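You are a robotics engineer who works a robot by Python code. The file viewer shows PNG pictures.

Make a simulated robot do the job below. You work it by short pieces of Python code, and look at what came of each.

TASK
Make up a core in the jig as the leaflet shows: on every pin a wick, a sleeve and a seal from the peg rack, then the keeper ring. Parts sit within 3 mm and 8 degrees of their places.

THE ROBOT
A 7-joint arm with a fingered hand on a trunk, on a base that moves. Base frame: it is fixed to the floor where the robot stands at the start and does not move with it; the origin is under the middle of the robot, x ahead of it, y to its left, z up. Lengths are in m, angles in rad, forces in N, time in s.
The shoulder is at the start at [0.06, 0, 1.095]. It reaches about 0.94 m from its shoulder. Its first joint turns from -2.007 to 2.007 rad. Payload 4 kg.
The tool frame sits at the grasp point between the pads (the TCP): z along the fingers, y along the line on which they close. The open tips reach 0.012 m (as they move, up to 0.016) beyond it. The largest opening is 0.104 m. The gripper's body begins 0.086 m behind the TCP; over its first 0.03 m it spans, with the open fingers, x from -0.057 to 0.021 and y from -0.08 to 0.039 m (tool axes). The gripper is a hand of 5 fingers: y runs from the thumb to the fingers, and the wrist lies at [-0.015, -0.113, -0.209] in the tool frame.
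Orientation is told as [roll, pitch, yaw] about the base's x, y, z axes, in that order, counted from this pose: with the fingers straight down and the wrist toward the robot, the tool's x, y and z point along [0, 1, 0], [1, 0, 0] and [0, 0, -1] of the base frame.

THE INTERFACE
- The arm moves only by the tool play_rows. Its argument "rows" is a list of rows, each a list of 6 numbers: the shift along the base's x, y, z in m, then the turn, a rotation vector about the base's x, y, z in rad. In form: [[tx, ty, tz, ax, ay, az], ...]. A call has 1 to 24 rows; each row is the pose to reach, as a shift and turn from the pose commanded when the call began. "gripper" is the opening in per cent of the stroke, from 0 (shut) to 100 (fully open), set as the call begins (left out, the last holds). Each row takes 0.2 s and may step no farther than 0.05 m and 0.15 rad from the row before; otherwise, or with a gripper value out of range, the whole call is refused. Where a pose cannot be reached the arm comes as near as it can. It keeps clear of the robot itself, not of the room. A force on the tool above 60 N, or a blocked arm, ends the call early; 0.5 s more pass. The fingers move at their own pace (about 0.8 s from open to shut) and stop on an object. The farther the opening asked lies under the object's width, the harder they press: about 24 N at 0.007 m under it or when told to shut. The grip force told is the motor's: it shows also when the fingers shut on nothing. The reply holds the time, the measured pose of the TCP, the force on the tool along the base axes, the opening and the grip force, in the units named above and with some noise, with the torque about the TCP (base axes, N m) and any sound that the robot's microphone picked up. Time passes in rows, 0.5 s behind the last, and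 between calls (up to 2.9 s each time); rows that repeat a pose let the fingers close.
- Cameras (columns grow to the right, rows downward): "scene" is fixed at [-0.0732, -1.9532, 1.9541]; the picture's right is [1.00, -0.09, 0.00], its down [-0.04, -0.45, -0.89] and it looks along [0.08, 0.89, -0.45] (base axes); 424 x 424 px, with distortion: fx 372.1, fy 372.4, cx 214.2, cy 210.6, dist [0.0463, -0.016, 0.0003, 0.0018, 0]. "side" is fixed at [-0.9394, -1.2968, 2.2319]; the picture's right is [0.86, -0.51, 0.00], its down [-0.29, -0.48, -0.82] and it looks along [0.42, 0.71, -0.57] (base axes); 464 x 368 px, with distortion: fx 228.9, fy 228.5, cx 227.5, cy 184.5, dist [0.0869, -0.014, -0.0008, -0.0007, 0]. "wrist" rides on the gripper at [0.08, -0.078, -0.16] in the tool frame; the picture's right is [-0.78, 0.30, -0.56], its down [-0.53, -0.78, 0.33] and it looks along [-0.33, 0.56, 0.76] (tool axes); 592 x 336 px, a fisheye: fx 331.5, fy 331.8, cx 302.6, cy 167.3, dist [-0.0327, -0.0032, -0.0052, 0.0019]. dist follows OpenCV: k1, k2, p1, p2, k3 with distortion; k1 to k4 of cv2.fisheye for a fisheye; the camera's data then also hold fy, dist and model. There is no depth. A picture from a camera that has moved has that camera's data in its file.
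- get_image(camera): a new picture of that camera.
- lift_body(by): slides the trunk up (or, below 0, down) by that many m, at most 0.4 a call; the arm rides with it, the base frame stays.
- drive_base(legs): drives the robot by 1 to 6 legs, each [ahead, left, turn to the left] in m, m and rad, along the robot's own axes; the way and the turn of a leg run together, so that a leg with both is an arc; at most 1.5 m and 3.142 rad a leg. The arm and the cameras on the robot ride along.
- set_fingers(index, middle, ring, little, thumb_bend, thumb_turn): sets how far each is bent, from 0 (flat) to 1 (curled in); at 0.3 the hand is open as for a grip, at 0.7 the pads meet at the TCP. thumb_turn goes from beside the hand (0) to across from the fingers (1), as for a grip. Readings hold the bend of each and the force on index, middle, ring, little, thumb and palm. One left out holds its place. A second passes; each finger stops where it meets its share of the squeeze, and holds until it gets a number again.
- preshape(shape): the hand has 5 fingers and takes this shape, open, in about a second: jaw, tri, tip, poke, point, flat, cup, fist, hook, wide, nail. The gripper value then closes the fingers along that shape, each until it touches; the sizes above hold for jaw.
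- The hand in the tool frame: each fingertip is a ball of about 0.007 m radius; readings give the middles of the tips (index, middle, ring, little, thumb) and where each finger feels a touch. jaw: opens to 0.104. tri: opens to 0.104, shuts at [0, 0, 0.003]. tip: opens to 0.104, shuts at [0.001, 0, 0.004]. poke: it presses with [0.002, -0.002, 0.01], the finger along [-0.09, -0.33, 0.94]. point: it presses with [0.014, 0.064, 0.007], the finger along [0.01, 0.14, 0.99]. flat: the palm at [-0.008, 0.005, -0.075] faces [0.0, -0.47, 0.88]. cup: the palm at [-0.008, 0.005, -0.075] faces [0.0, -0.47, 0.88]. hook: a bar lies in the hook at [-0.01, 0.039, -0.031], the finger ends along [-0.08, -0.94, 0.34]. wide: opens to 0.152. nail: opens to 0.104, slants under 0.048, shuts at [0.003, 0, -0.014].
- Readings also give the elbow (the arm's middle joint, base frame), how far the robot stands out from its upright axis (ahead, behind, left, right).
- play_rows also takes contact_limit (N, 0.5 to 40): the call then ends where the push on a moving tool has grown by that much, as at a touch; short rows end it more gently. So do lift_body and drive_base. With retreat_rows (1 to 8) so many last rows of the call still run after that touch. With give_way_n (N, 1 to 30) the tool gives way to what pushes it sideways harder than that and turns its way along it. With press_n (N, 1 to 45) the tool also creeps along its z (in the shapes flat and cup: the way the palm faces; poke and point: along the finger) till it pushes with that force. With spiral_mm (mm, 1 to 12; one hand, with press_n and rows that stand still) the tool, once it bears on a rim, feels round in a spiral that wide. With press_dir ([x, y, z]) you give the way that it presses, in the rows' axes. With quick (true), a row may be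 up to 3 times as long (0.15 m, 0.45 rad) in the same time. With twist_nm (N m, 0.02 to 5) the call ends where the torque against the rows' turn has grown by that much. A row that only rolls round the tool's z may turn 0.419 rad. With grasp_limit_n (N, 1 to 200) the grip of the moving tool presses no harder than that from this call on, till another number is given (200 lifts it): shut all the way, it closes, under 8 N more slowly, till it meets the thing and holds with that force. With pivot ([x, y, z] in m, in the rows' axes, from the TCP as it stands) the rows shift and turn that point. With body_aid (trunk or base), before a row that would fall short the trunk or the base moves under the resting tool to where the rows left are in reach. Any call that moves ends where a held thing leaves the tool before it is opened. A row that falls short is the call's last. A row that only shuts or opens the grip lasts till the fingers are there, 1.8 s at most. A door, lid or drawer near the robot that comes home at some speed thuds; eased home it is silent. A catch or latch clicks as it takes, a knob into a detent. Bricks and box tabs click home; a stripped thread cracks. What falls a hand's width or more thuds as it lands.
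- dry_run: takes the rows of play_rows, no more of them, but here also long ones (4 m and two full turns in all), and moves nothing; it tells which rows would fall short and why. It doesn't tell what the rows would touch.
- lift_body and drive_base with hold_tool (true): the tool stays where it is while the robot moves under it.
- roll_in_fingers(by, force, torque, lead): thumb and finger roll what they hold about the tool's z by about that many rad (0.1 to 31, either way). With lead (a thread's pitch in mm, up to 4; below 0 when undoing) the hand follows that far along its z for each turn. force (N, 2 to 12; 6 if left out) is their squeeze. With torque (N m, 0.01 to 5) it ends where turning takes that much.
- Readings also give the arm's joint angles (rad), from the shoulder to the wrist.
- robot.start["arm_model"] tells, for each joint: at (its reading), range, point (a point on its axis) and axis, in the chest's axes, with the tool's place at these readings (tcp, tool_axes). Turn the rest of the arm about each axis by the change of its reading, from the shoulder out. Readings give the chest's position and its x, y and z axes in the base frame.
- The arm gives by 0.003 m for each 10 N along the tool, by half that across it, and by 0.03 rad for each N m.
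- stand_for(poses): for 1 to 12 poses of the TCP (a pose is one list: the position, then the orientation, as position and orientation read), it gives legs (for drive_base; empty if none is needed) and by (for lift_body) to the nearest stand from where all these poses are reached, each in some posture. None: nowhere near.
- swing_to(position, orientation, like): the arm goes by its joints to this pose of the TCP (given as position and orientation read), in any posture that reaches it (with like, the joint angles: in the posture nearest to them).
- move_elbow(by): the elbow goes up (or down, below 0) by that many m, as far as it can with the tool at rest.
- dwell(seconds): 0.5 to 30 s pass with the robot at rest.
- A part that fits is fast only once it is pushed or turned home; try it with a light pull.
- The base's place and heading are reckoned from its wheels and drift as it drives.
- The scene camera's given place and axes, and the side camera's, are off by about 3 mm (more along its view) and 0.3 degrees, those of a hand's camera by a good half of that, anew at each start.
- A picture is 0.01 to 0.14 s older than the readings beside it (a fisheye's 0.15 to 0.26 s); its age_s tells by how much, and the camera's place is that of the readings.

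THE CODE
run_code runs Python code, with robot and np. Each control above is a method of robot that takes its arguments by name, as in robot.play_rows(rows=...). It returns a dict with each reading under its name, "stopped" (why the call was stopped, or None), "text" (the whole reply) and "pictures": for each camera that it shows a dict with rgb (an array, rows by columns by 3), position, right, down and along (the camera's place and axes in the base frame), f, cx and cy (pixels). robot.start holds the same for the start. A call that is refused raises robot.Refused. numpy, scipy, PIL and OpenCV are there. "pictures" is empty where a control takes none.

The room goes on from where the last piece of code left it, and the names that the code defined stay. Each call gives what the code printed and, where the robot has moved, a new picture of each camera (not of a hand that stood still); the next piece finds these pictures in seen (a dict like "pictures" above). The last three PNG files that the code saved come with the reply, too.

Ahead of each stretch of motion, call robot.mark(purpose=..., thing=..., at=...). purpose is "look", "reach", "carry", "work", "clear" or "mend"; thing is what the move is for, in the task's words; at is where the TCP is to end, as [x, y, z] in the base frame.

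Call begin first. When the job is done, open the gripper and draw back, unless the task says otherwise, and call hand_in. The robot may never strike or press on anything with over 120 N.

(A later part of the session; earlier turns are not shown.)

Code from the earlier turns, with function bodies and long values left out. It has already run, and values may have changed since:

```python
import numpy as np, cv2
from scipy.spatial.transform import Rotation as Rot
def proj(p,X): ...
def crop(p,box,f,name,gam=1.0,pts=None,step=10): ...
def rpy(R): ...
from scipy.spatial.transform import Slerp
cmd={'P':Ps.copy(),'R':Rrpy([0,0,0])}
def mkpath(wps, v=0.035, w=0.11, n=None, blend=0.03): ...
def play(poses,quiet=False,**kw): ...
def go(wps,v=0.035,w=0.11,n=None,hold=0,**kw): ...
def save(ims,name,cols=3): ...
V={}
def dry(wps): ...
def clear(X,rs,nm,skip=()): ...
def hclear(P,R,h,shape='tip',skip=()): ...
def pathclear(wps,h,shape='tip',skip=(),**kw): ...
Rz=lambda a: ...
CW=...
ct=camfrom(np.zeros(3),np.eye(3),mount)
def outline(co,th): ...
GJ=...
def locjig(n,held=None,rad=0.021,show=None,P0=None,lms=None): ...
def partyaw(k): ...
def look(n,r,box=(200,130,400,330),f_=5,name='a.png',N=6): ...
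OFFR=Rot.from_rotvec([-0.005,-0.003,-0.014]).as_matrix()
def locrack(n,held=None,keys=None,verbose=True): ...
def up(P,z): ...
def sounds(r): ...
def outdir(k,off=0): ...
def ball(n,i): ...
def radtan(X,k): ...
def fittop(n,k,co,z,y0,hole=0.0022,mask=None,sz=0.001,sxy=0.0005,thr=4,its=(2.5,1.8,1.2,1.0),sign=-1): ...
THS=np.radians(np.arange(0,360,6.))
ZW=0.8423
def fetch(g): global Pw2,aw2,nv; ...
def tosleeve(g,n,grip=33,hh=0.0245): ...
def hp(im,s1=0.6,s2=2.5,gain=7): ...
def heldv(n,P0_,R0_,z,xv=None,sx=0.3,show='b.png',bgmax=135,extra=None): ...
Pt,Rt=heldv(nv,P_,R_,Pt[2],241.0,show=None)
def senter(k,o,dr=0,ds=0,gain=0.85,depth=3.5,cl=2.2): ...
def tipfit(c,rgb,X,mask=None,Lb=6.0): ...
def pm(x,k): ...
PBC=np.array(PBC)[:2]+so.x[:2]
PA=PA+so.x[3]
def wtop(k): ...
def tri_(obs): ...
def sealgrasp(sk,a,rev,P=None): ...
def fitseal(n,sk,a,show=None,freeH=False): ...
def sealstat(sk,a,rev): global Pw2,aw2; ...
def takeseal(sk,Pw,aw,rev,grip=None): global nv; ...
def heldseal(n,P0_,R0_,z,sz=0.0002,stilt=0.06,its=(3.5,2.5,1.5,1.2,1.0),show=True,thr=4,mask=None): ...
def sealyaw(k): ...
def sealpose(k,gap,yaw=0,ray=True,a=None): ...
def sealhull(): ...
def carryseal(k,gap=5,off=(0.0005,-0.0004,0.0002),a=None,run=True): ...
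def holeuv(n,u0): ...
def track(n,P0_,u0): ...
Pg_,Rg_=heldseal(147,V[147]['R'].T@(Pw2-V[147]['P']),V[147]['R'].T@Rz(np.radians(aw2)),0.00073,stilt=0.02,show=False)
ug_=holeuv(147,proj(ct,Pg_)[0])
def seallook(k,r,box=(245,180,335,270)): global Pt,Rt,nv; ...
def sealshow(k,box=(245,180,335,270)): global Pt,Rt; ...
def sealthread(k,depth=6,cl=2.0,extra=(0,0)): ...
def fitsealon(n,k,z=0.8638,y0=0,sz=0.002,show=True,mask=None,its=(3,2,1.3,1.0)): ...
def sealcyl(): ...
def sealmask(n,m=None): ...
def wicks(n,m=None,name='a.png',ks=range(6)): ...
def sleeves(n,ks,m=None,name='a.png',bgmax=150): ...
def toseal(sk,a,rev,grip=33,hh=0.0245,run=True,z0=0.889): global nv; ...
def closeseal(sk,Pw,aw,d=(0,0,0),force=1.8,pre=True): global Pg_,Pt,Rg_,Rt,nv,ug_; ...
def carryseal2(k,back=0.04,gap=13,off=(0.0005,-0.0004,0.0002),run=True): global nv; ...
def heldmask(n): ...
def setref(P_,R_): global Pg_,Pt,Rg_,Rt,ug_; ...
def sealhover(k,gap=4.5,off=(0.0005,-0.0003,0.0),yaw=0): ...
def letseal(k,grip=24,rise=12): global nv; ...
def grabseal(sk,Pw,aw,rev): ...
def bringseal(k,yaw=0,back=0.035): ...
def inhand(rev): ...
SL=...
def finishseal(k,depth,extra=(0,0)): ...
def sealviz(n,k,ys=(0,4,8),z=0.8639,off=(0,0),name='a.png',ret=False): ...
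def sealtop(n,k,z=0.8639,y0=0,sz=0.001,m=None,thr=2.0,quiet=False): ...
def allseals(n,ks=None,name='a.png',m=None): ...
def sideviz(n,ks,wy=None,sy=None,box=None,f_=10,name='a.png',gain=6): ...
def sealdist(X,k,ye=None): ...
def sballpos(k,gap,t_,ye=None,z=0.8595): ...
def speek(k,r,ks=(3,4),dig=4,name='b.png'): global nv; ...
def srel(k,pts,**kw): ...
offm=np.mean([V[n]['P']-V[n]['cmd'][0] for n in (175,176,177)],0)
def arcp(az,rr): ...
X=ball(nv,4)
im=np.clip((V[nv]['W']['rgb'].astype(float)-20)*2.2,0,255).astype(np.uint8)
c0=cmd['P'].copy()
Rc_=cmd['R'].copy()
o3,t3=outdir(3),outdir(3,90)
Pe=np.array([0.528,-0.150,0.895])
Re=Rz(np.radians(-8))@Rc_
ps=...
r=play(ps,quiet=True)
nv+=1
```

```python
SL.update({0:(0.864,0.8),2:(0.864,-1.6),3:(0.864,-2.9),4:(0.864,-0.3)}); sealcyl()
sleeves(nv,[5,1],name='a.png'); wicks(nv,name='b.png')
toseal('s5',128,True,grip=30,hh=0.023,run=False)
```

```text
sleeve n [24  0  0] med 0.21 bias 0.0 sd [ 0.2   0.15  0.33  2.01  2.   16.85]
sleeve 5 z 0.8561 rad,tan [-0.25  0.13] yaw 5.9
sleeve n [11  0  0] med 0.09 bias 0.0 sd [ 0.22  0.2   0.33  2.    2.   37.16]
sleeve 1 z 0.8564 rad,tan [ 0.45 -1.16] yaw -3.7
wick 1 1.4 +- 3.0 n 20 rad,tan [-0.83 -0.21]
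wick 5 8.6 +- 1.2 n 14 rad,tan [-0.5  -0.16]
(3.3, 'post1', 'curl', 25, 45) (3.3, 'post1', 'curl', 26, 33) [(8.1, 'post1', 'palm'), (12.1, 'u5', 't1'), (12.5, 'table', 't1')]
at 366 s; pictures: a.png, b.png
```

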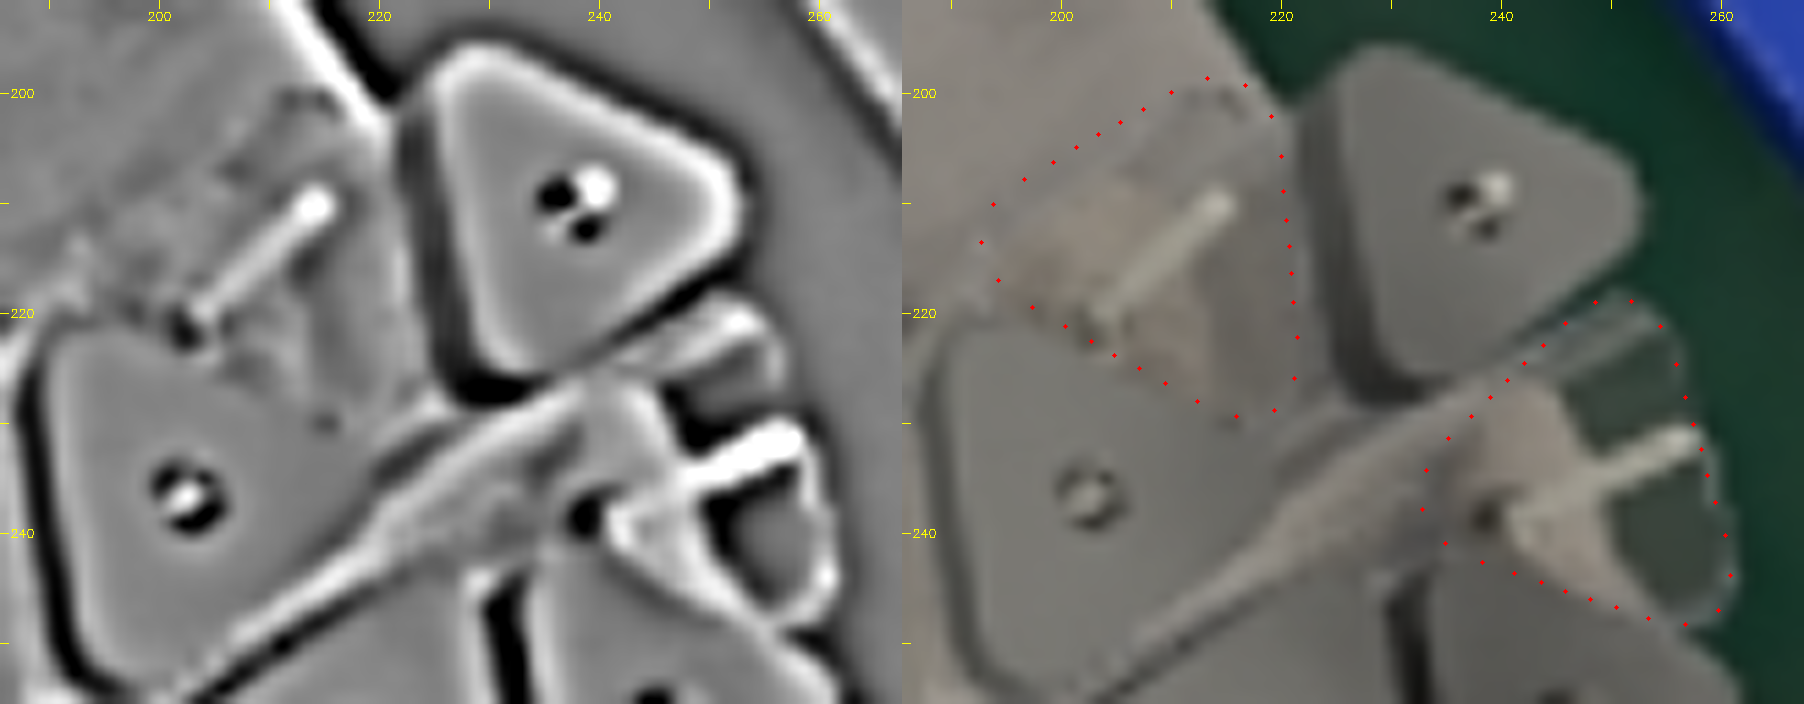

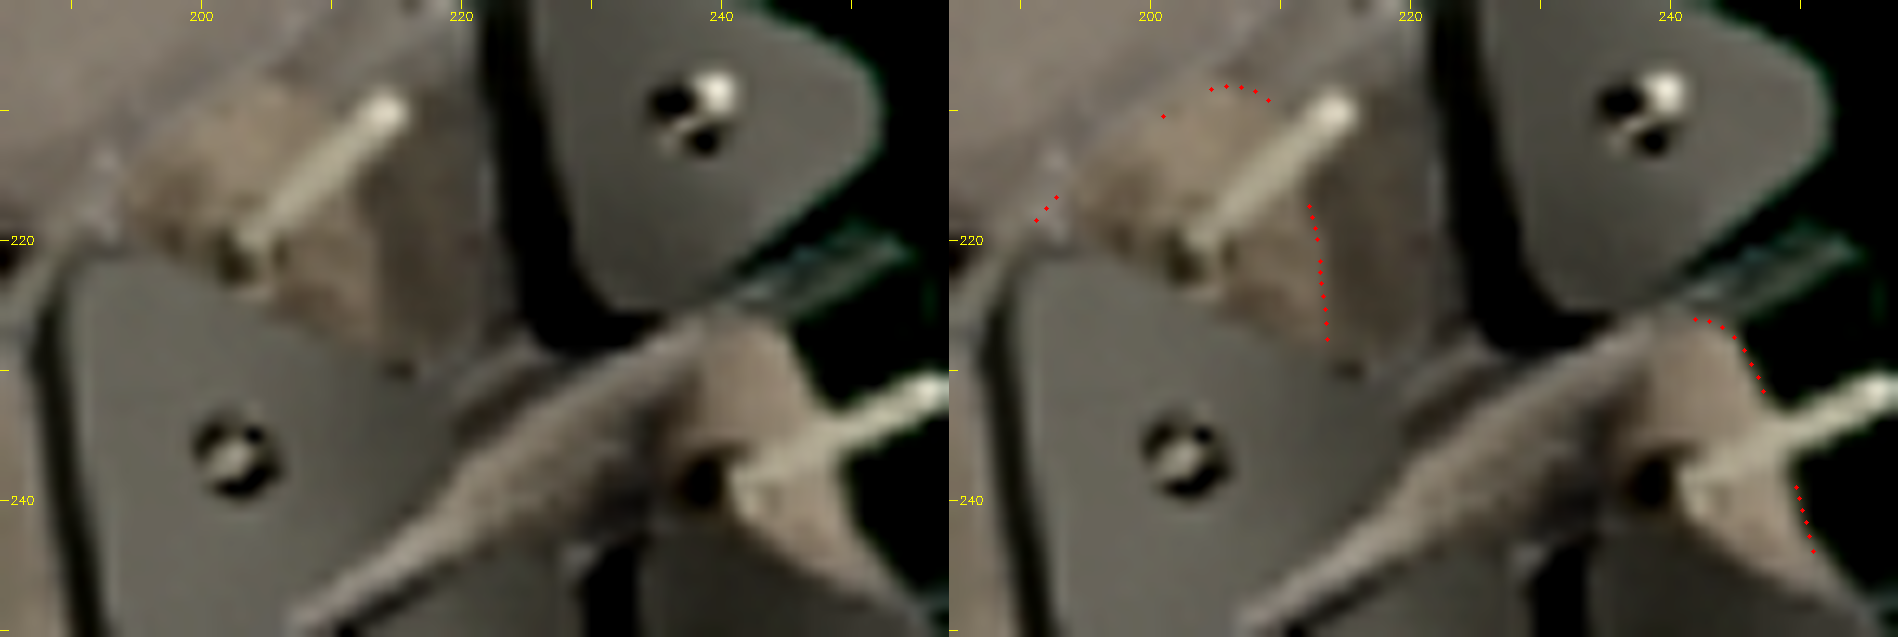

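```python
def wviz(n,k,ys,half=(26,24),f_=9,co=None,z=None):
    c=V[n]['c']; X=np.r_[wtop(k)[:2],ZW if z is None else z]; u=proj(c,X)[0].astype(int); box=(u[0]-half[0],u[1]-half[1],u[0]+half[0],u[1]+half[1]); im=np.clip((V[n]['W']['rgb'].astype(float)-20)*1.7,0,255).astype(np.uint8)
    return [crop(im,box,f_,None,pts=None if y is None else proj(c,outline(CW if co is None else co,THS[::2])[0]@Rz(np.radians(partyaw(k)+y)).T+X)) for y in ys]
ims=[]
for n in (174,175,177,180): ims+=wviz(n,5,(None,0,4.5,9))
save(ims,'a.png',cols=4)
for n in range(174,181):
    print(n); wicks(n,name=None,ks=[5])
```

```text
174
175
wick 5 8.0 +- 1.3 n 14 rad,tan [-1.11  1.11]
176
wick 5 5.1 +- 1.3 n 15 rad,tan [-0.94 -0.32]
177
wick 5 5.7 +- 1.1 n 16 rad,tan [-0.79 -0.28]
178
wick 5 7.8 +- 2.7 n 14 rad,tan [-0.44 -0.55]
179
180
wick 5 8.6 +- 1.2 n 14 rad,tan [-0.5  -0.16]
at 366 s; pictures: a.png
```

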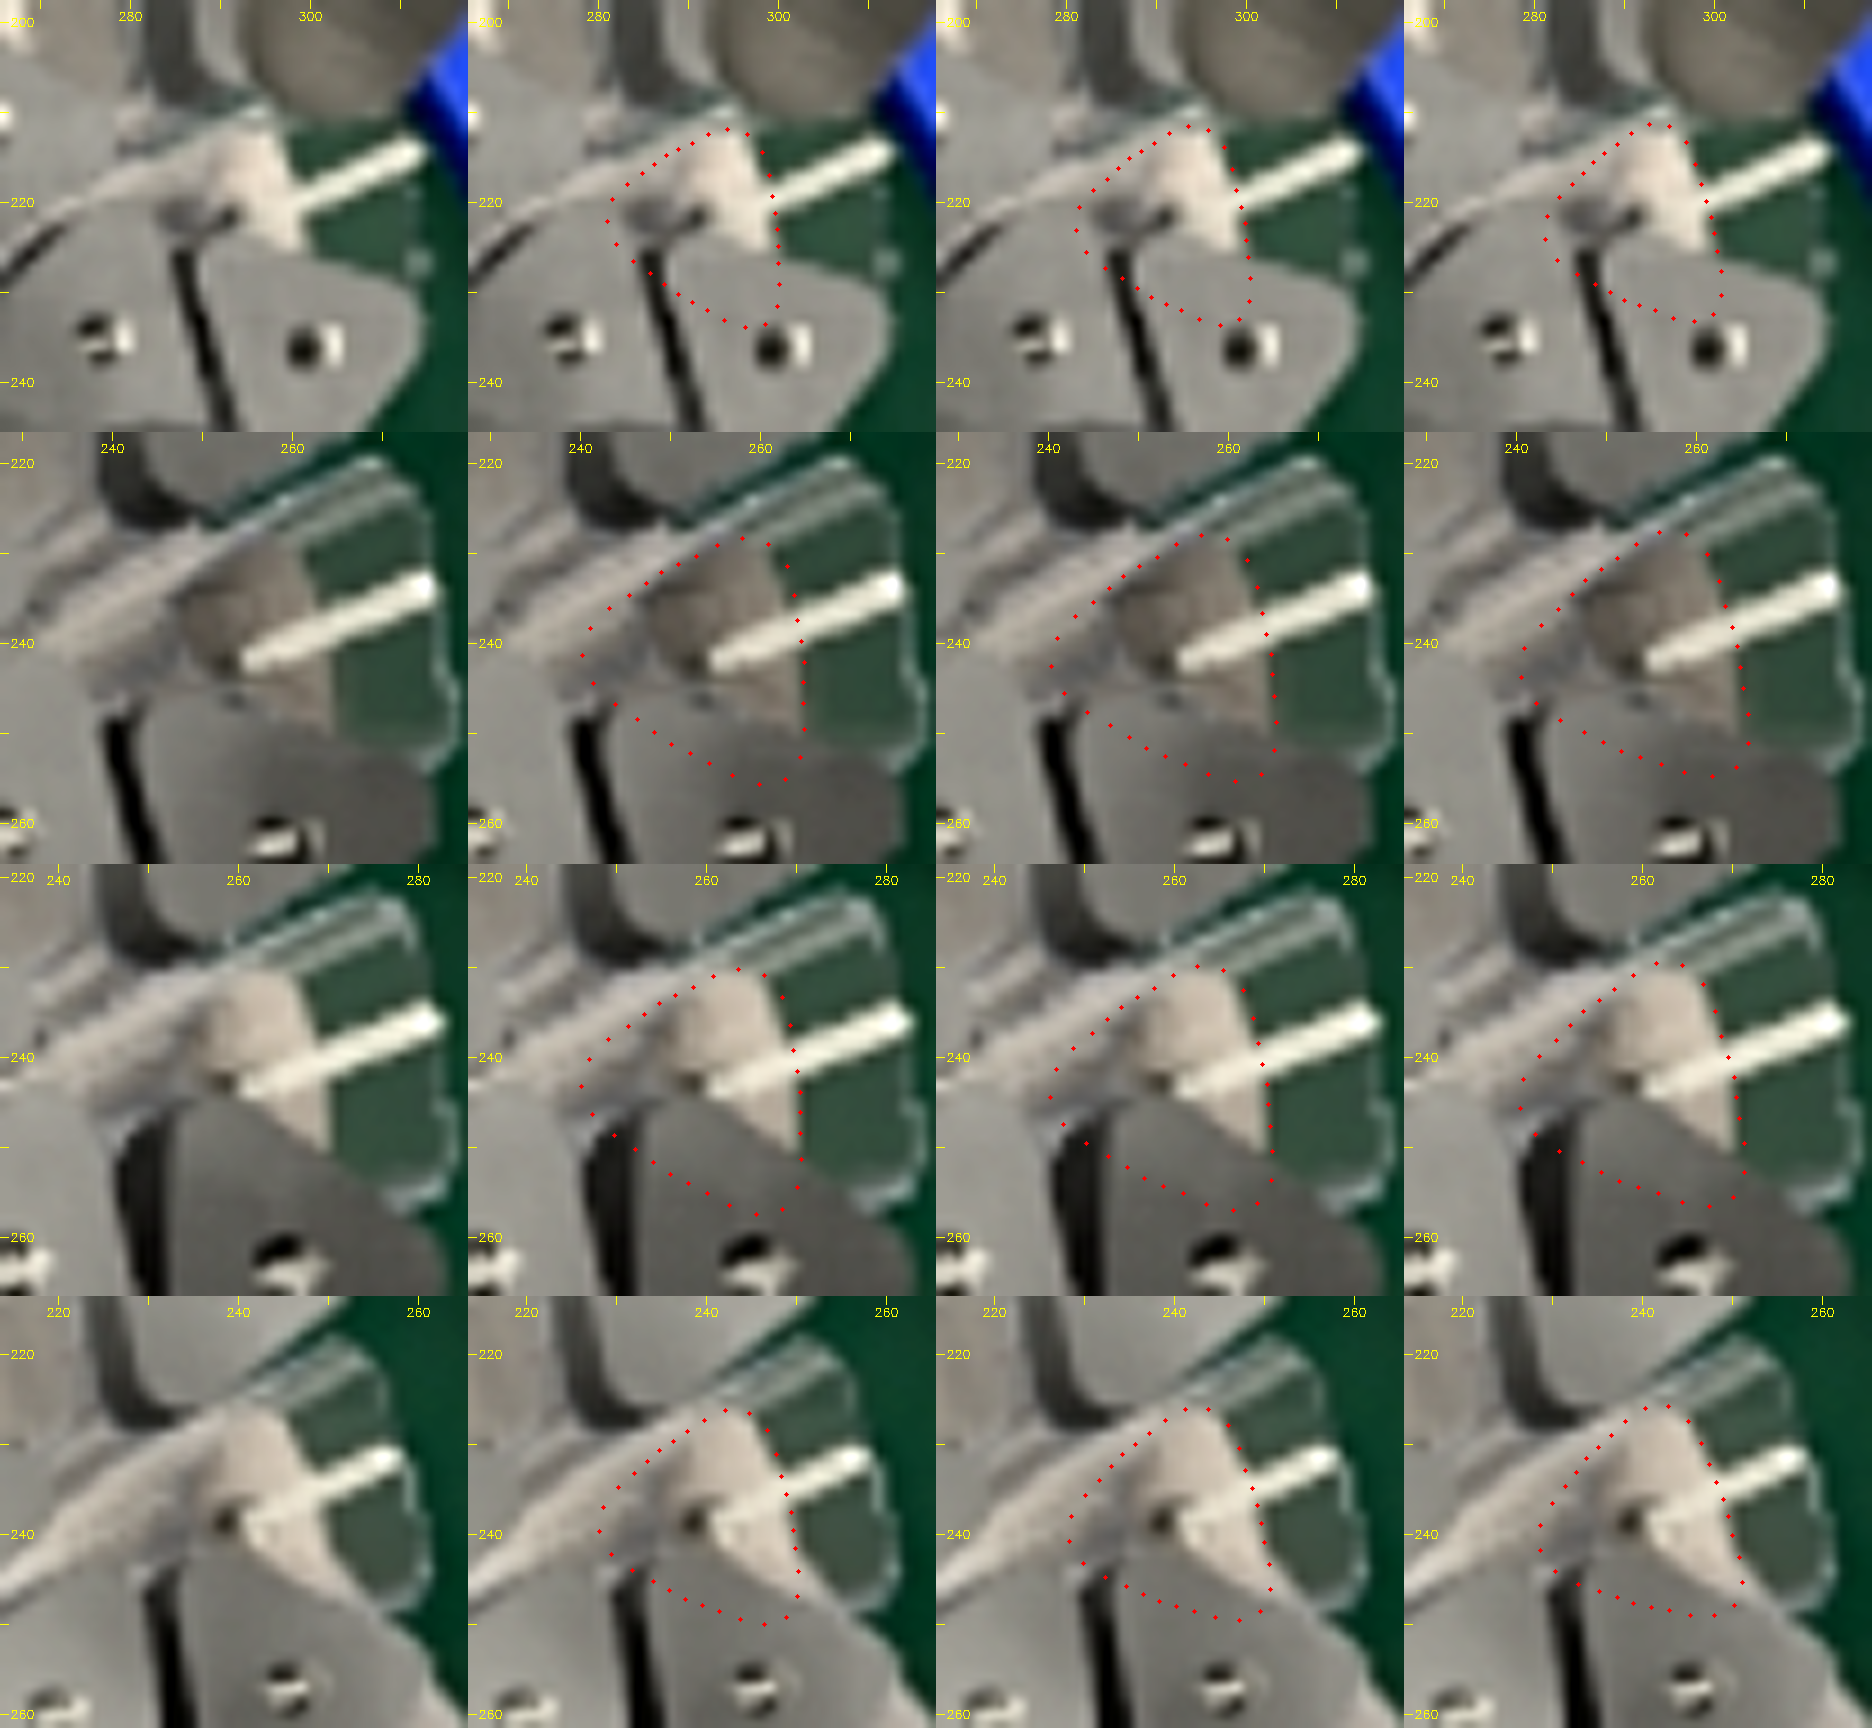

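```python
import io,contextlib
print(np.degrees(PA), type(GJ), GJ if not isinstance(GJ,dict) else {k:v for k,v in GJ.items()})
for n in range(95,181):
    if n not in V or 'c' not in V[n] or not V[n].get('r'): continue
    if np.linalg.norm(V[n]['P'][:2]-PBC[:2])>0.07: continue
    try:
        f=fittop(n,5,CW,ZW,4.5,sz=0.0004,sxy=0.0007)
    except Exception as e: continue
    if f and f['n']>18: print(n,'yaw hand',round(np.degrees(rpy(V[n]['R'])[2])),'wick5',round(f['yaw'],1),'+-',round(f['sd'],1),'n',f['n'],'med',round(f['med'],2),np.round(f['d'],1))
```

```text
36.47173249944737 <class 'numpy.ndarray'> [ 0.5004 -0.1338  0.7876  0.1209  0.0447  0.0549  0.0261  0.0068]
95 yaw hand 35 wick5 -2.3 +- 0.7 n 62 med 0.08 [-0.6  0.3 -0. ]
96 yaw hand 35 wick5 2.2 +- 0.7 n 62 med 0.17 [-0.5  0.7 -0.1]
97 yaw hand 35 wick5 1.3 +- 1.0 n 46 med 0.21 [-0.7  0.2 -0.1]
98 yaw hand 35 wick5 -0.3 +- 0.7 n 53 med 0.14 [-0.7  0.2 -0.1]
102 yaw hand -26 wick5 0.4 +- 1.0 n 47 med 0.16 [-0.9  0.1 -0. ]
103 yaw hand -26 wick5 2.6 +- 1.0 n 53 med 0.18 [-0.8  0.1 -0.1]
104 yaw hand -26 wick5 1.0 +- 1.1 n 48 med 0.17 [-0.8  0.1 -0. ]
105 yaw hand -26 wick5 1.7 +- 0.9 n 54 med 0.13 [-0.9  0.2 -0.1]
110 yaw hand -20 wick5 -1.9 +- 0.9 n 50 med 0.14 [-1.  -0.2  0. ]
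111 yaw hand -22 wick5 -0.3 +- 1.9 n 22 med 0.12 [-0.6  0.1 -0.1]
113 yaw hand -22 wick5 -7.5 +- 1.8 n 32 med 0.14 [-0.9  0.  -0. ]
117 yaw hand 33 wick5 0.5 +- 0.7 n 61 med 0.18 [-0.5  0.4 -0.1]
118 yaw hand 35 wick5 0.8 +- 0.9 n 58 med 0.17 [-0.7  0.2 -0.1]
119 yaw hand 35 wick5 -0.5 +- 1.0 n 57 med 0.21 [-0.6  0.3 -0.2]
120 yaw hand 35 wick5 0.5 +- 1.0 n 52 med 0.11 [-0.5  0.2 -0.1]
121 yaw hand 35 wick5 0.1 +- 0.7 n 63 med 0.15 [-0.6  0.2 -0.2]
125 yaw hand 36 wick5 -0.8 +- 0.6 n 61 med 0.12 [-0.7  0.1 -0.1]
139 yaw hand -23 wick5 2.3 +- 0.9 n 56 med 0.12 [-0.8  0.1 -0. ]
140 yaw hand -22 wick5 -1.1 +- 1.0 n 47 med 0.21 [-0.6  0.2 -0.1]
141 yaw hand -22 wick5 0.9 +- 1.0 n 48 med 0.15 [-0.8  0.2 -0.1]
142 yaw hand -22 wick5 1.5 +- 0.9 n 47 med 0.16 [-0.6  0.1 -0.1]
143 yaw hand -22 wick5 3.6 +- 1.3 n 36 med 0.16 [-0.5  0.7 -0.2]
144 yaw hand -22 wick5 -1.8 +- 0.9 n 48 med 0.22 [-0.6  0.1 -0.1]
148 yaw hand -25 wick5 -0.1 +- 1.0 n 44 med 0.19 [-0.7  0.3 -0.1]
149 yaw hand -25 wick5 0.4 +- 1.3 n 45 med 0.23 [-0.5  0.2 -0.1]
150 yaw hand -25 wick5 1.7 +- 1.9 n 25 med 0.15 [-0.4  0.4 -0.2]
151 yaw hand -25 wick5 6.9 +- 2.4 n 20 med 0.23 [ 0.1  0.1 -0.1]
152 yaw hand -25 wick5 5.1 +- 1.8 n 26 med 0.15 [-0.5  0.2 -0.2]
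153 yaw hand -25 wick5 5.7 +- 0.9 n 49 med 0.14 [-0.9  0.2 -0.1]
157 yaw hand 91 wick5 4.2 +- 0.6 n 58 med 0.13 [-0.9  0.4  0. ]
164 yaw hand 39 wick5 14.4 +- 1.1 n 46 med 0.19 [-0.4 -0.3 -0.1]
171 yaw hand 38 wick5 6.6 +- 1.2 n 29 med 0.24 [-1.  -0.5 -0.1]
172 yaw hand 40 wick5 3.5 +- 1.9 n 25 med 0.05 [ 1.3 -0.8  0.1]
173 yaw hand 40 wick5 -1.9 +- 1.8 n 31 med 0.19 [-1.1 -1.9 -0.1]
174 yaw hand 40 wick5 8.8 +- 1.7 n 28 med 0.19 [-0.8  1.5 -0.1]
176 yaw hand 40 wick5 4.5 +- 1.1 n 19 med 0.08 [-0.9  0.2 -0.1]
177 yaw hand 40 wick5 8.8 +- 0.9 n 33 med 0.17 [-0.7  1.3 -0. ]
178 yaw hand 40 wick5 11.5 +- 1.6 n 20 med 0.21 [-0.4  1.4 -0.1]
179 yaw hand 40 wick5 13.4 +- 1.9 n 19 med 0.07 [-0.4  0.2 -0. ]
180 yaw hand 33 wick5 11.8 +- 1.5 n 21 med 0.15 [-1.   0.8 -0. ]
at 366 s; pictures: none, as the robot has not moved
```

```python
Pg,Rg=sealgrasp('s5',128,True); Pg=Pg+[0.0002,-0.0008,0.0008]; Rg=OFFR@Rg
Rm=Slerp([0,1],Rot.from_matrix([cmd['R'],Rg]))
wps=[(np.array([0.585,-0.170,0.895]),Rm(0.38).as_matrix()),(np.array([0.637,-0.218,0.868]),Rm(0.82).as_matrix()),(up(Pg,0.034)+[0.004,0.004,0],Rg),(up(Pg,0.015),Rg)]
cl=pathclear(wps+[(Pg,Rg)],0.023,'tip',skip=['s5']); print(cl,pathclear(wps[:2],0.03,'tip'),pathclear(wps,0.023,'tip',skip=['s5']))
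ps=mkpath(wps+[(Pg,Rg)],v=0.01,w=0.06); print([hclear(P,R,0.023,'tip',['s5'])[0] for P,R in ps[::2]])
if cl[0]>5 and dry(wps):
    robot.mark(purpose='reach',thing='seal',at=[float(x) for x in Pg])
    r=go(wps,v=0.022,w=0.125,hold=2,gripper=30,quiet=True); print(r['stopped'],r['shape'],r['opening'],sounds(r),r['joint angles'],r['elbow'],r.get('mean force')); nv+=1; look(nv,r,box=(220,150,380,290),f_=7); locrack(nv)
    Pw,aw=fitseal(nv,'s5',128)
```

```text
(8.1, 'post1', 'palm', 41, 45) (18.3, 'pin4', 't1', 0, 32) (8.1, 'post1', 'palm', 42, 43)
[(18.1, 'pin4', 't1'), (22.2, 'S4c', 't1'), (27.6, 'S4c', 't1'), (35.3, 'S4c', 't1'), (44.1, 'pin5', 't1'), (42.1, 'post1', 'curl'), (36.6, 'post1', 'curl'), (32.9, 'post1', 'curl'), (30.9, 'post1', 'curl'), (30.9, 'post1', 'curl'), (32.8, 'post1', 'curl'), (27.1, 'post1', 'curl'), (19.9, 'post1', 'palm'), (10.7, 'post1', 'palm'), (8.1, 'post1', 'palm')]
every row is in reach
None tip 0.0315 [] [-0.314, 1.382, -1.15, 1.454, -1.635, -0.545, 2.868] [0.385, 0.1058, 1.1558] [-0.03, 0.07, -0.03]
loc 181 [-0.3  1.7  1.4 -2.   1.1  0.5] {'s5': [0.3, -0.0], 'rBR': [0.8, -0.3], 'g3': [0.3, -0.3], 'g4': [-1.1, 0.2], 'g5': [-0.9, 0.5]} sd [0.16 0.22 0.35 2.92 2.59 1.52]
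bad [] est-cmd [2.2 1.2 1.7] [ 2. -6. 22.]
n [37 22 17  5 15] med px 0.13 bias [-0.11 -0.08] H 9.5 sd [ 0.05  0.09  0.1   2.23  2.02 12.57]
s5 d [0.12 0.28 0.  ] ang 127.8 was 128
at 369 s; pictures: scene, wrist, side, a.png, b.png
```

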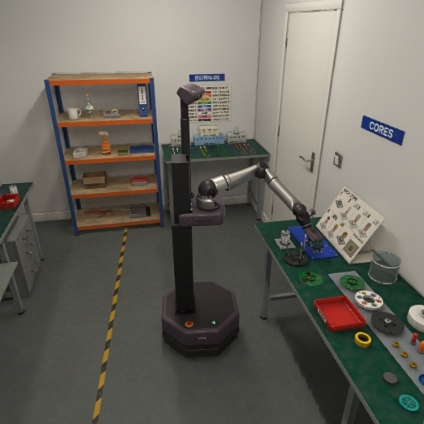

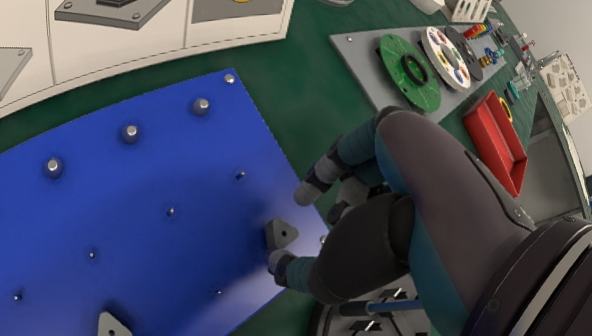

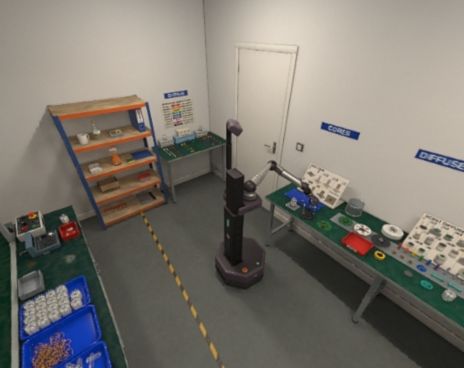

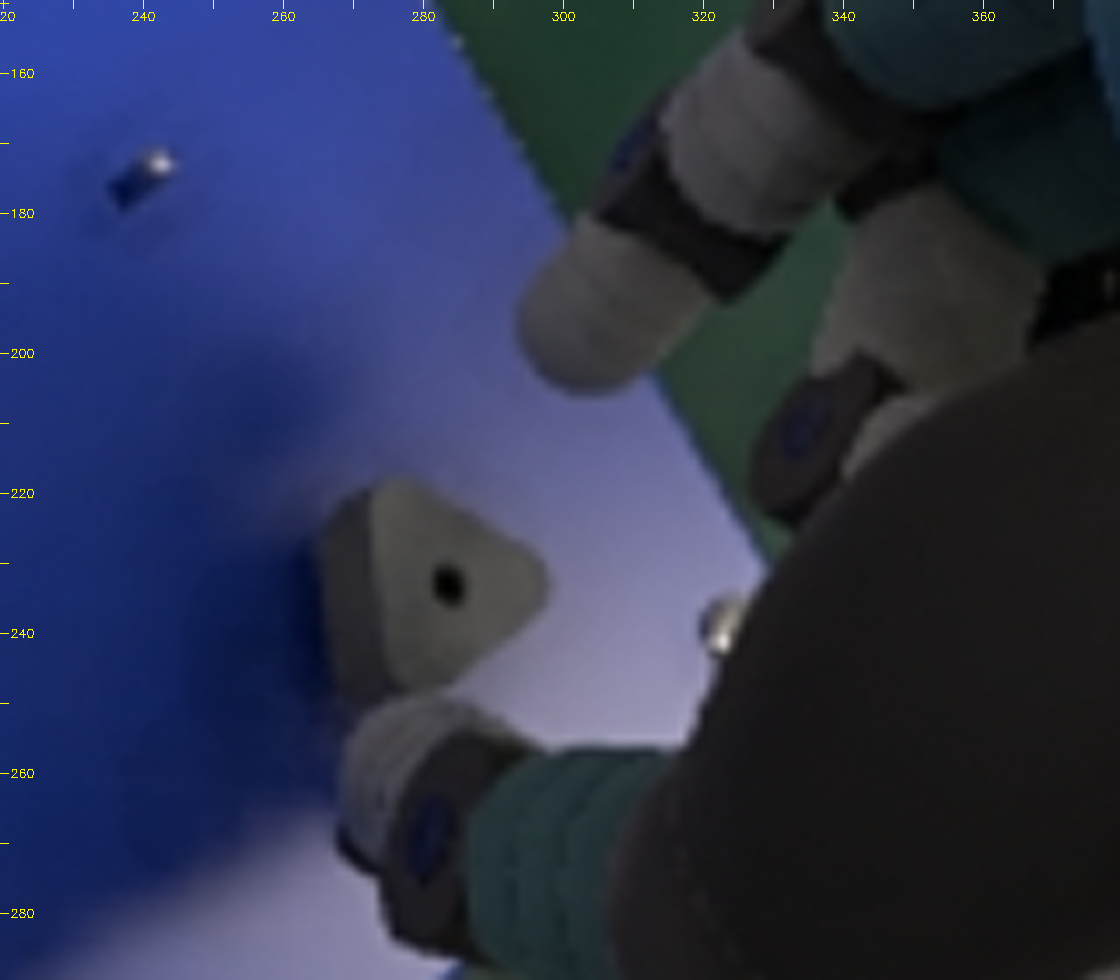

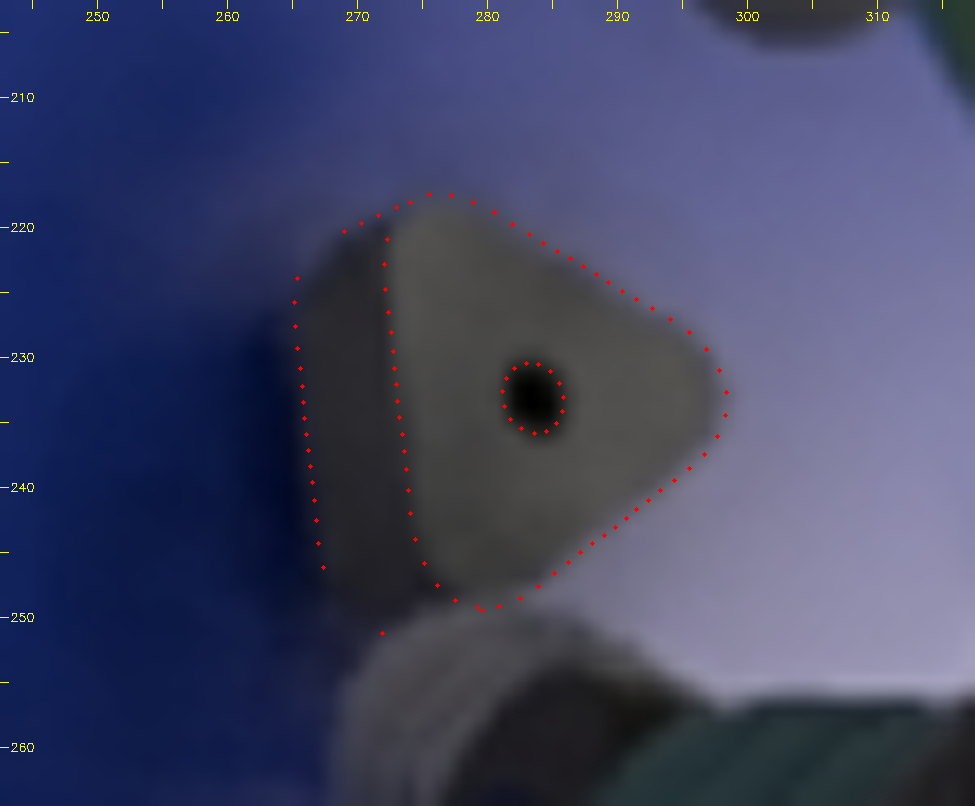

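```python
r=grabseal('s5',Pw,aw,True)
```

```text
stopped in row 6: the force on the tool changed by as much as was asked; the commanded pose now lies on the row's line, as far along as the tool got
loc 182 [-0.3  0.7 -0.5 -3.4  3.7  0.9] {'s5': [0.3, -0.1], 'rBR': [0.9, -0.3], 'g3': [0.3, -0.3], 'g4': [-1.0, 0.3], 'g5': [-1.0, 0.7]} sd [0.14 0.2  0.33 3.19 2.88 1.58]
bad [] est-cmd [-0.6  0.6 -0.8] [-4. -3. 15.]
n [36 19 17  5 15] med px 0.12 bias [-0.   -0.18] H 9.5 sd [ 0.05  0.1   0.1   2.04  2.   11.12]
s5 d [0.29 0.43 0.01] ang 128.3 was 127.8
in tool [0.28 0.84 0.81] yaw -179.1 [-0.0005, 0.022, 0.0035] [-0.0007, -0.0246, 0.0027] [1.0, 0.0, 0.1, 0.1, 1.2, 0.0]
trim [ 0. -0. -0.]
None 0.0125 [4.2, 0.1, 0.0, 0.1, 1.5, 0.1] [-0.0005, 0.0141, 0.0052] [-0.0001, -0.0158, 0.0038] [0.2, -0.49, 2.8] []
loc 183 [-0.7  0.4 -2.6 -1.3  1.4 -0.2] {'g3': [0.2, -0.1], 'g4': [-0.4, 0.1], 'g5': [0.1, 0.0]} sd [0.22 0.23 0.48 2.86 3.08 1.86]
bad ['rBR'] est-cmd [-0.2  0.2 -1.7] [-4. -7. 13.]
before [ 0.24  0.25 -0.05] upright tilt [-0.2  0.3]
n [26 11 14  4 15] med px 0.15 bias [-0.06 -0.23] H 9.5 sd [ 0.12  0.14  0.2  27.34 17.05 12.85]
held top [ 2.11  1.39 -0.04] bottom [ 2.28  0.81 12.25] tilt [-0.8  2.7] yaw 177.8
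hole-fit [0.47 0.16]
at 372 s; pictures: scene, wrist, side, b.png
```

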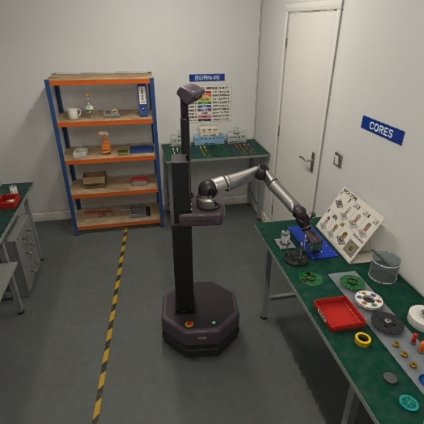

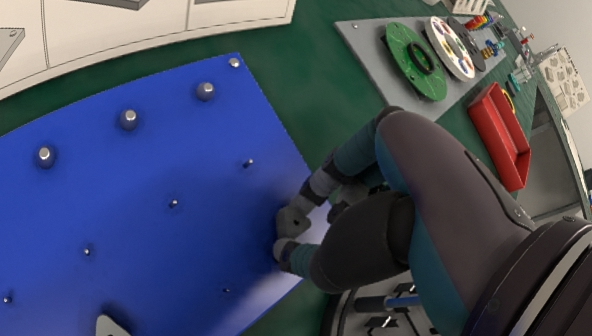

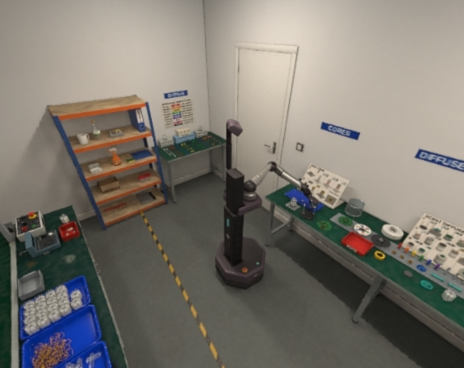

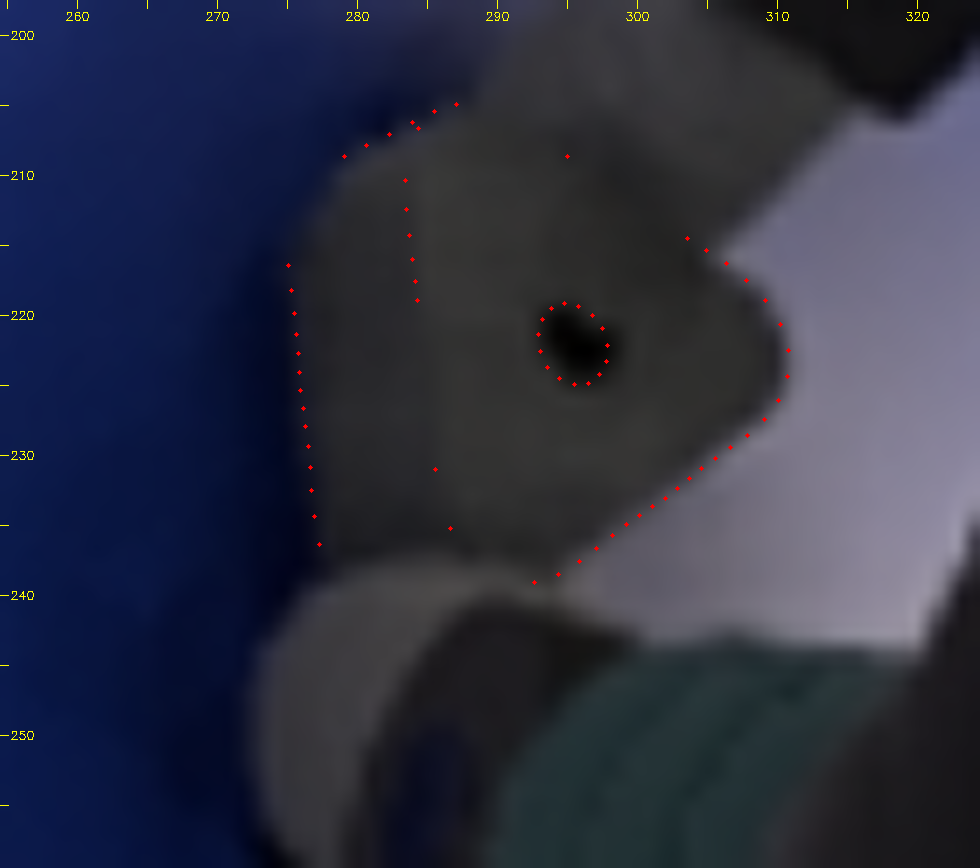

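```python
ims=[]
for n in (163,182,183):
    im=V[n]['W']['rgb'].astype(float); b=im[190:260,255:330]; im=np.clip((im-np.percentile(b,2))*255/(np.percentile(b,90)-np.percentile(b,2)+30),0,255).astype(np.uint8)
    f_=np.array(V[n]['r']['fingertips'])[[0,4]]
    ims.append(crop(im,(255,180,335,275),8,None,pts=proj(ct,f_)))
save(ims,'a.png',cols=3)
print(V[183]['r']['text'])
print(V[182]['r']['position'],V[182]['cmd'][0],V[182]['P'],V[183]['cmd'][0],V[183]['P'])
```

```text
time_s: 371.8
position: [0.6348, -0.2544, 0.8005]
orientation: [-0.001, -0.006, -0.918]
ft_force: [-0.4, -0.9, 2.4]
mean force: [0.2, -0.49, 2.8]
torque: [-0.03, -0.01, -0.03]
opening: 0.0125
finger_force: 2.1
shape: tip
bend: [0.63, 0.93, 0.95, 0.97, 0.64, 1.0]
finger forces: [4.2, 0.1, 0.0, 0.1, 1.5, 0.1]
fingertips: [[-0.0005, 0.0141, 0.0052], [-0.0093, -0.0036, -0.0473], [-0.0243, -0.0073, -0.0562], [-0.0359, -0.0074, -0.0622], [-0.0001, -0.0158, 0.0038]]
touch: [[0.0019, 0.0129, 0.0094], -, -, -, [0.002, -0.0099, 0.0031]]
joint angles: [-0.314, 1.415, -1.145, 1.44, -1.641, -0.532, 2.904]
elbow: [0.3871, 0.107, 1.1447]
joints allow a turn about the tool's z of: [0.0, 0.0]
trunk travel left (down, up): [-0.671, 0.319]
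robot x, y, heading: [0.0017, -0.0054, -0.003]
stands out: [0.675, 0.276, 0.276, 0.31]
chest position: [0.0012, 0.0017, 1.0907]
chest axes: [[1.0, -0.0001, -0.0019], [0.0001, 1.0, -0.0005], [0.0019, 0.0005, 1.0]]
[0.6348, -0.2543, 0.8] [ 0.6348 -0.2543  0.8   ] [ 0.6342 -0.2537  0.7992] [ 0.6348 -0.2543  0.8   ] [ 0.6346 -0.2541  0.7983]
at 372 s; pictures: a.png
```

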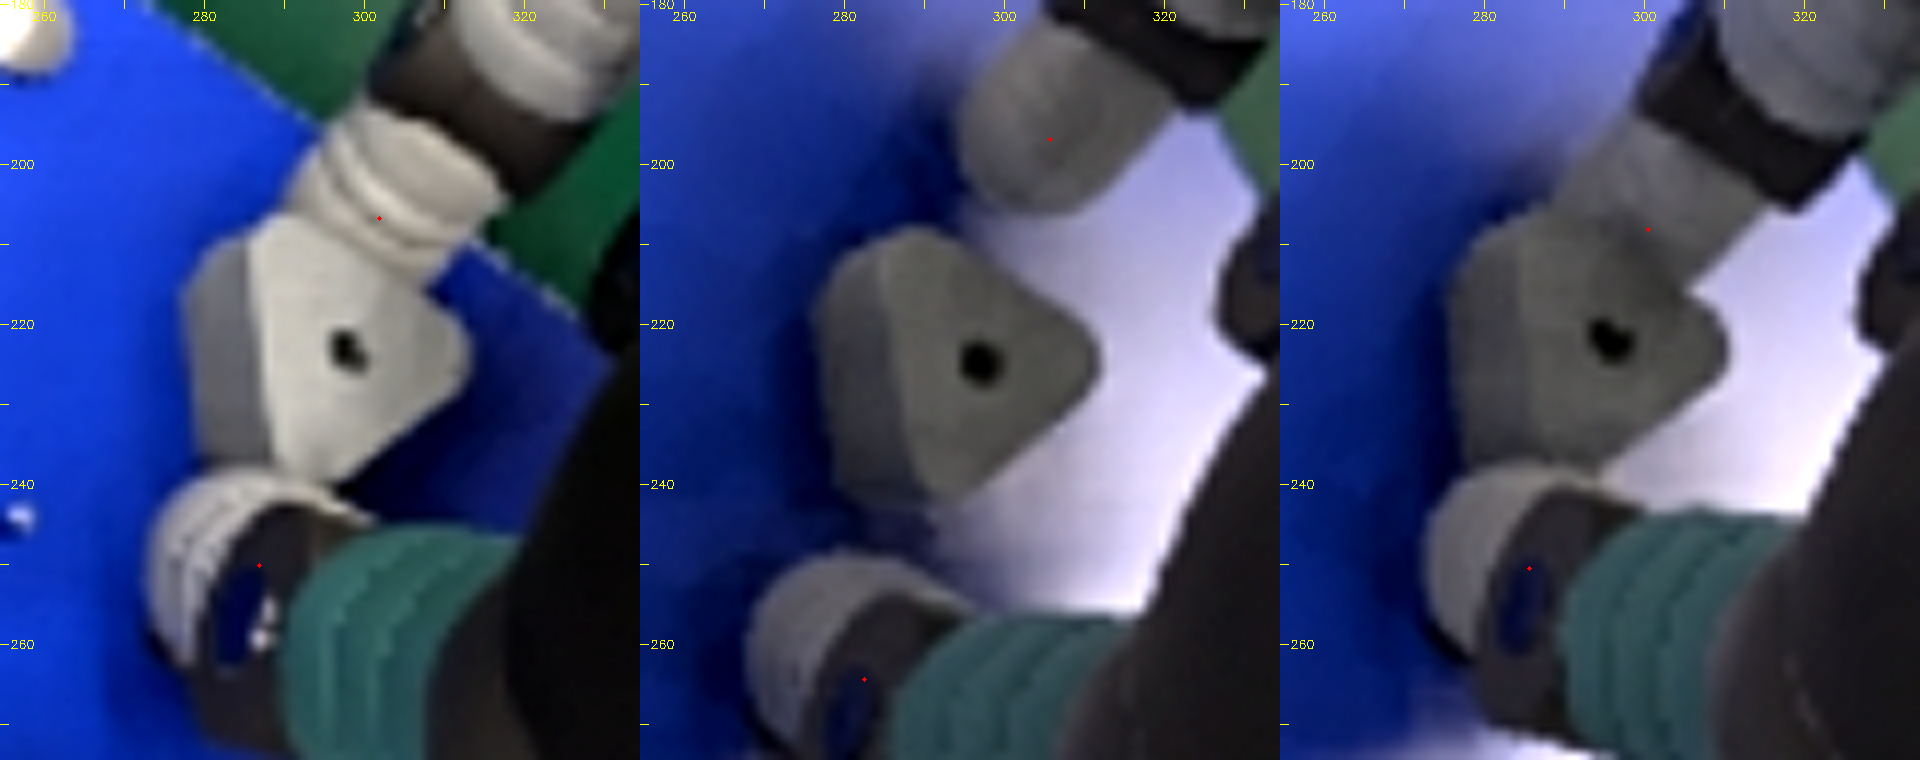

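```python
k=5
P1,Rp=sealpose(k,13,ray=False); P1=P1+[0.0005,-0.0004,0.0002]; Rp=OFFR@Rp
Pc,Rc=cmd['P'].copy(),cmd['R'].copy(); sl=Slerp([0,1],Rot.from_matrix([Rc,Rp])); print(np.degrees(rpy(Rp)),P1)
P1b=P1+np.array([0.028,-0.012,0])
wps=[(up(Pc,0.018)+[0.001,0.001,0],Rc),(Pc+[-0.004,0.022,0.055],sl(0.05).as_matrix()),(np.array([0.59,-0.18,P1[2]-0.003]),sl(0.55).as_matrix()),(P1b,Rp)]
ps=mkpath(wps,v=0.01,w=0.06); print([hclear(P,R,0.0155,'tip')[0] for P,R in ps])
cs=min(clear(np.array([P+R@(Pt-0.004*Rt[:,2])]),np.array([0.0115]),['seal'],skip=('table','jig'))[0] for P,R in mkpath(wps,v=0.005)[3:]); print(cs)
cl=pathclear(wps,0.0155,'tip',skip=('table',)); print(cl)
if cl[0]>4 and cs[0]>2 and dry(wps):
    robot.mark(purpose='carry',thing='seal',at=[float(x) for x in sealpose(k,-4,ray=False)[0]])
    r=go(wps,v=0.022,w=0.12,hold=2,quiet=True); print(r['stopped'],r['opening'],r['finger forces'],sounds(r))
    nv+=1; look(nv,r,name=None,N=12); locjig(nv,held=sealhull(),rad=0.029)
    P_,R_=heldseal(nv,Pg_,Rg_,Pg_[2],stilt=0.03,its=(2,1.5,1.2,1.0)); du=holeuv(nv,ug_)-ug_; dR=np.degrees(Rot.from_matrix(R_@Rg_.T).magnitude()); print('hole moved',np.round(du,2),'turned',round(dR,1))
```

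```text
[ -0.9768  -2.9693 -22.0584] [ 0.5152 -0.1428  0.8944]
[(8.7, 'u5', 't1'), (10.9, 'post1', 'palm'), (12.0, 'post1', 'palm'), (14.7, 'post1', 'palm'), (17.0, 'post1', 'palm'), (17.8, 'post1', 'curl'), (17.7, 'post1', 'curl'), (17.5, 'post1', 'curl'), (18.3, 'post1', 'curl'), (19.5, 'post1', 'curl'), (20.0, 'post1', 'curl'), (22.1, 'post1', 'curl'), (25.5, 'post1', 'curl'), (30.0, 'post1', 'curl'), (33.1, 'post1', 'curl'), (36.9, 'post1', 'curl'), (35.4, 'pin5', 't1'), (27.2, 'pin5', 't1'), (20.3, 'pin5', 't1'), (17.5, 'pin5', 't1')]
(13.2, 'u5', 'seal')
(7.3, 'u5', 't1', 0, 33)
every row is in reach
None 0.0134 [1.7, 0.0, 0.0, 0.0, 1.5, 0.0] []
locjig 184 n [21 16  0  0  0  0  0  0  0  0] lm 10 med 0.13 d [ 0.8 -0.1 -0.2  2.3 -0.7 -4.8] est-cmd [-0.9 -2.1  1.2] [ 2. -8.  8.]
n [30  9 16  3 15] med px 0.13 bias [ 0.07 -0.18] H 9.5 sd [ 0.12  0.13  0.2  25.29 21.42 16.46]
held top [ 1.72  1.16 -0.06] bottom [ 2.11  0.56 12.22] tilt [-1.8  2.8] yaw 176.5
hole moved [0.2  0.58] turned 1.7
at 374 s; pictures: scene, wrist, side, b.png
```

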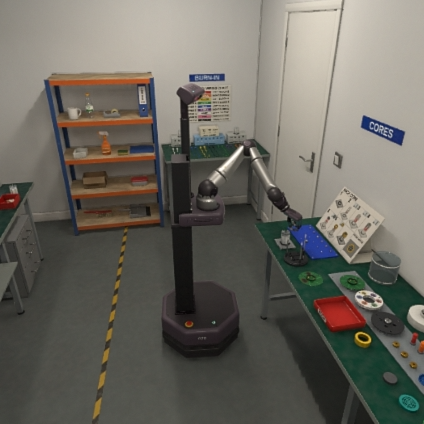

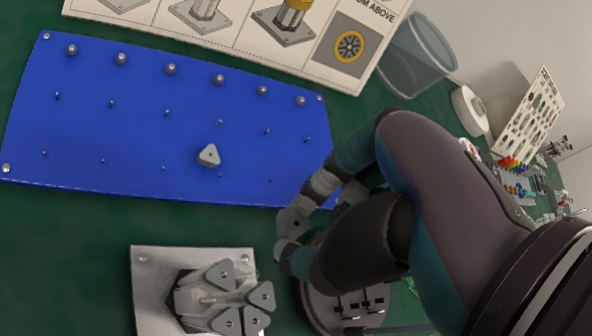

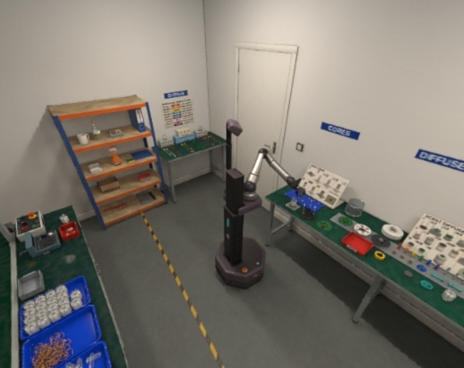

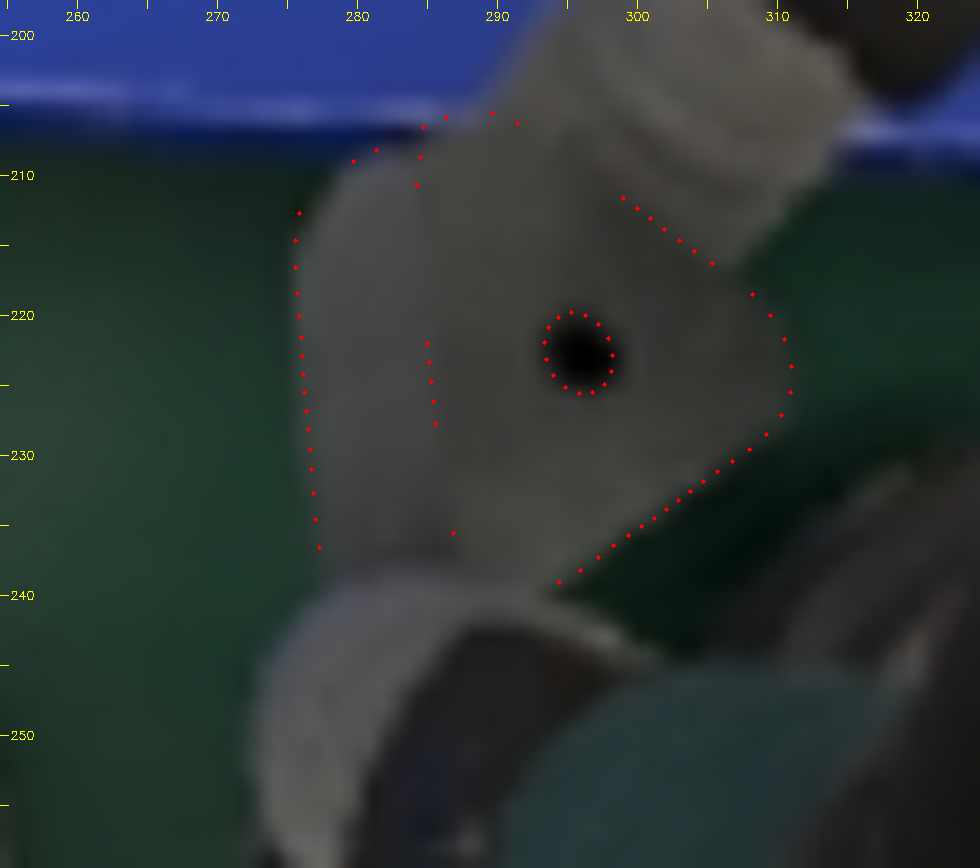

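```python
setref(P_,R_)
r,e=sealhover(5,gap=4.5,off=(0.0008,0.0010,-0.0004),yaw=1.0)
```

```text
(10.4, 'pin5', 'f1', 8, 9)
None [1.8, 0.0, 0.0, 0.1, 1.5, 0.0] []
locjig 185 n [13 21 21  3  0  0  0  0  0  0] lm 9 med 0.16 d [-0.5  0.1  0.1  0.3  1.5  1.4] est-cmd [-2.3  0.4  0.6] [ 4. -4. 15.]
hole moved px [0.04 0.03]
bottom-tip [-3.12  4.3   4.73] tilt [ 0.004 -0.002] yaw err 1.4
gap 4.73 miss along the ray [-1.53  1.28]
at 376 s; pictures: scene, wrist, side, a.png
```

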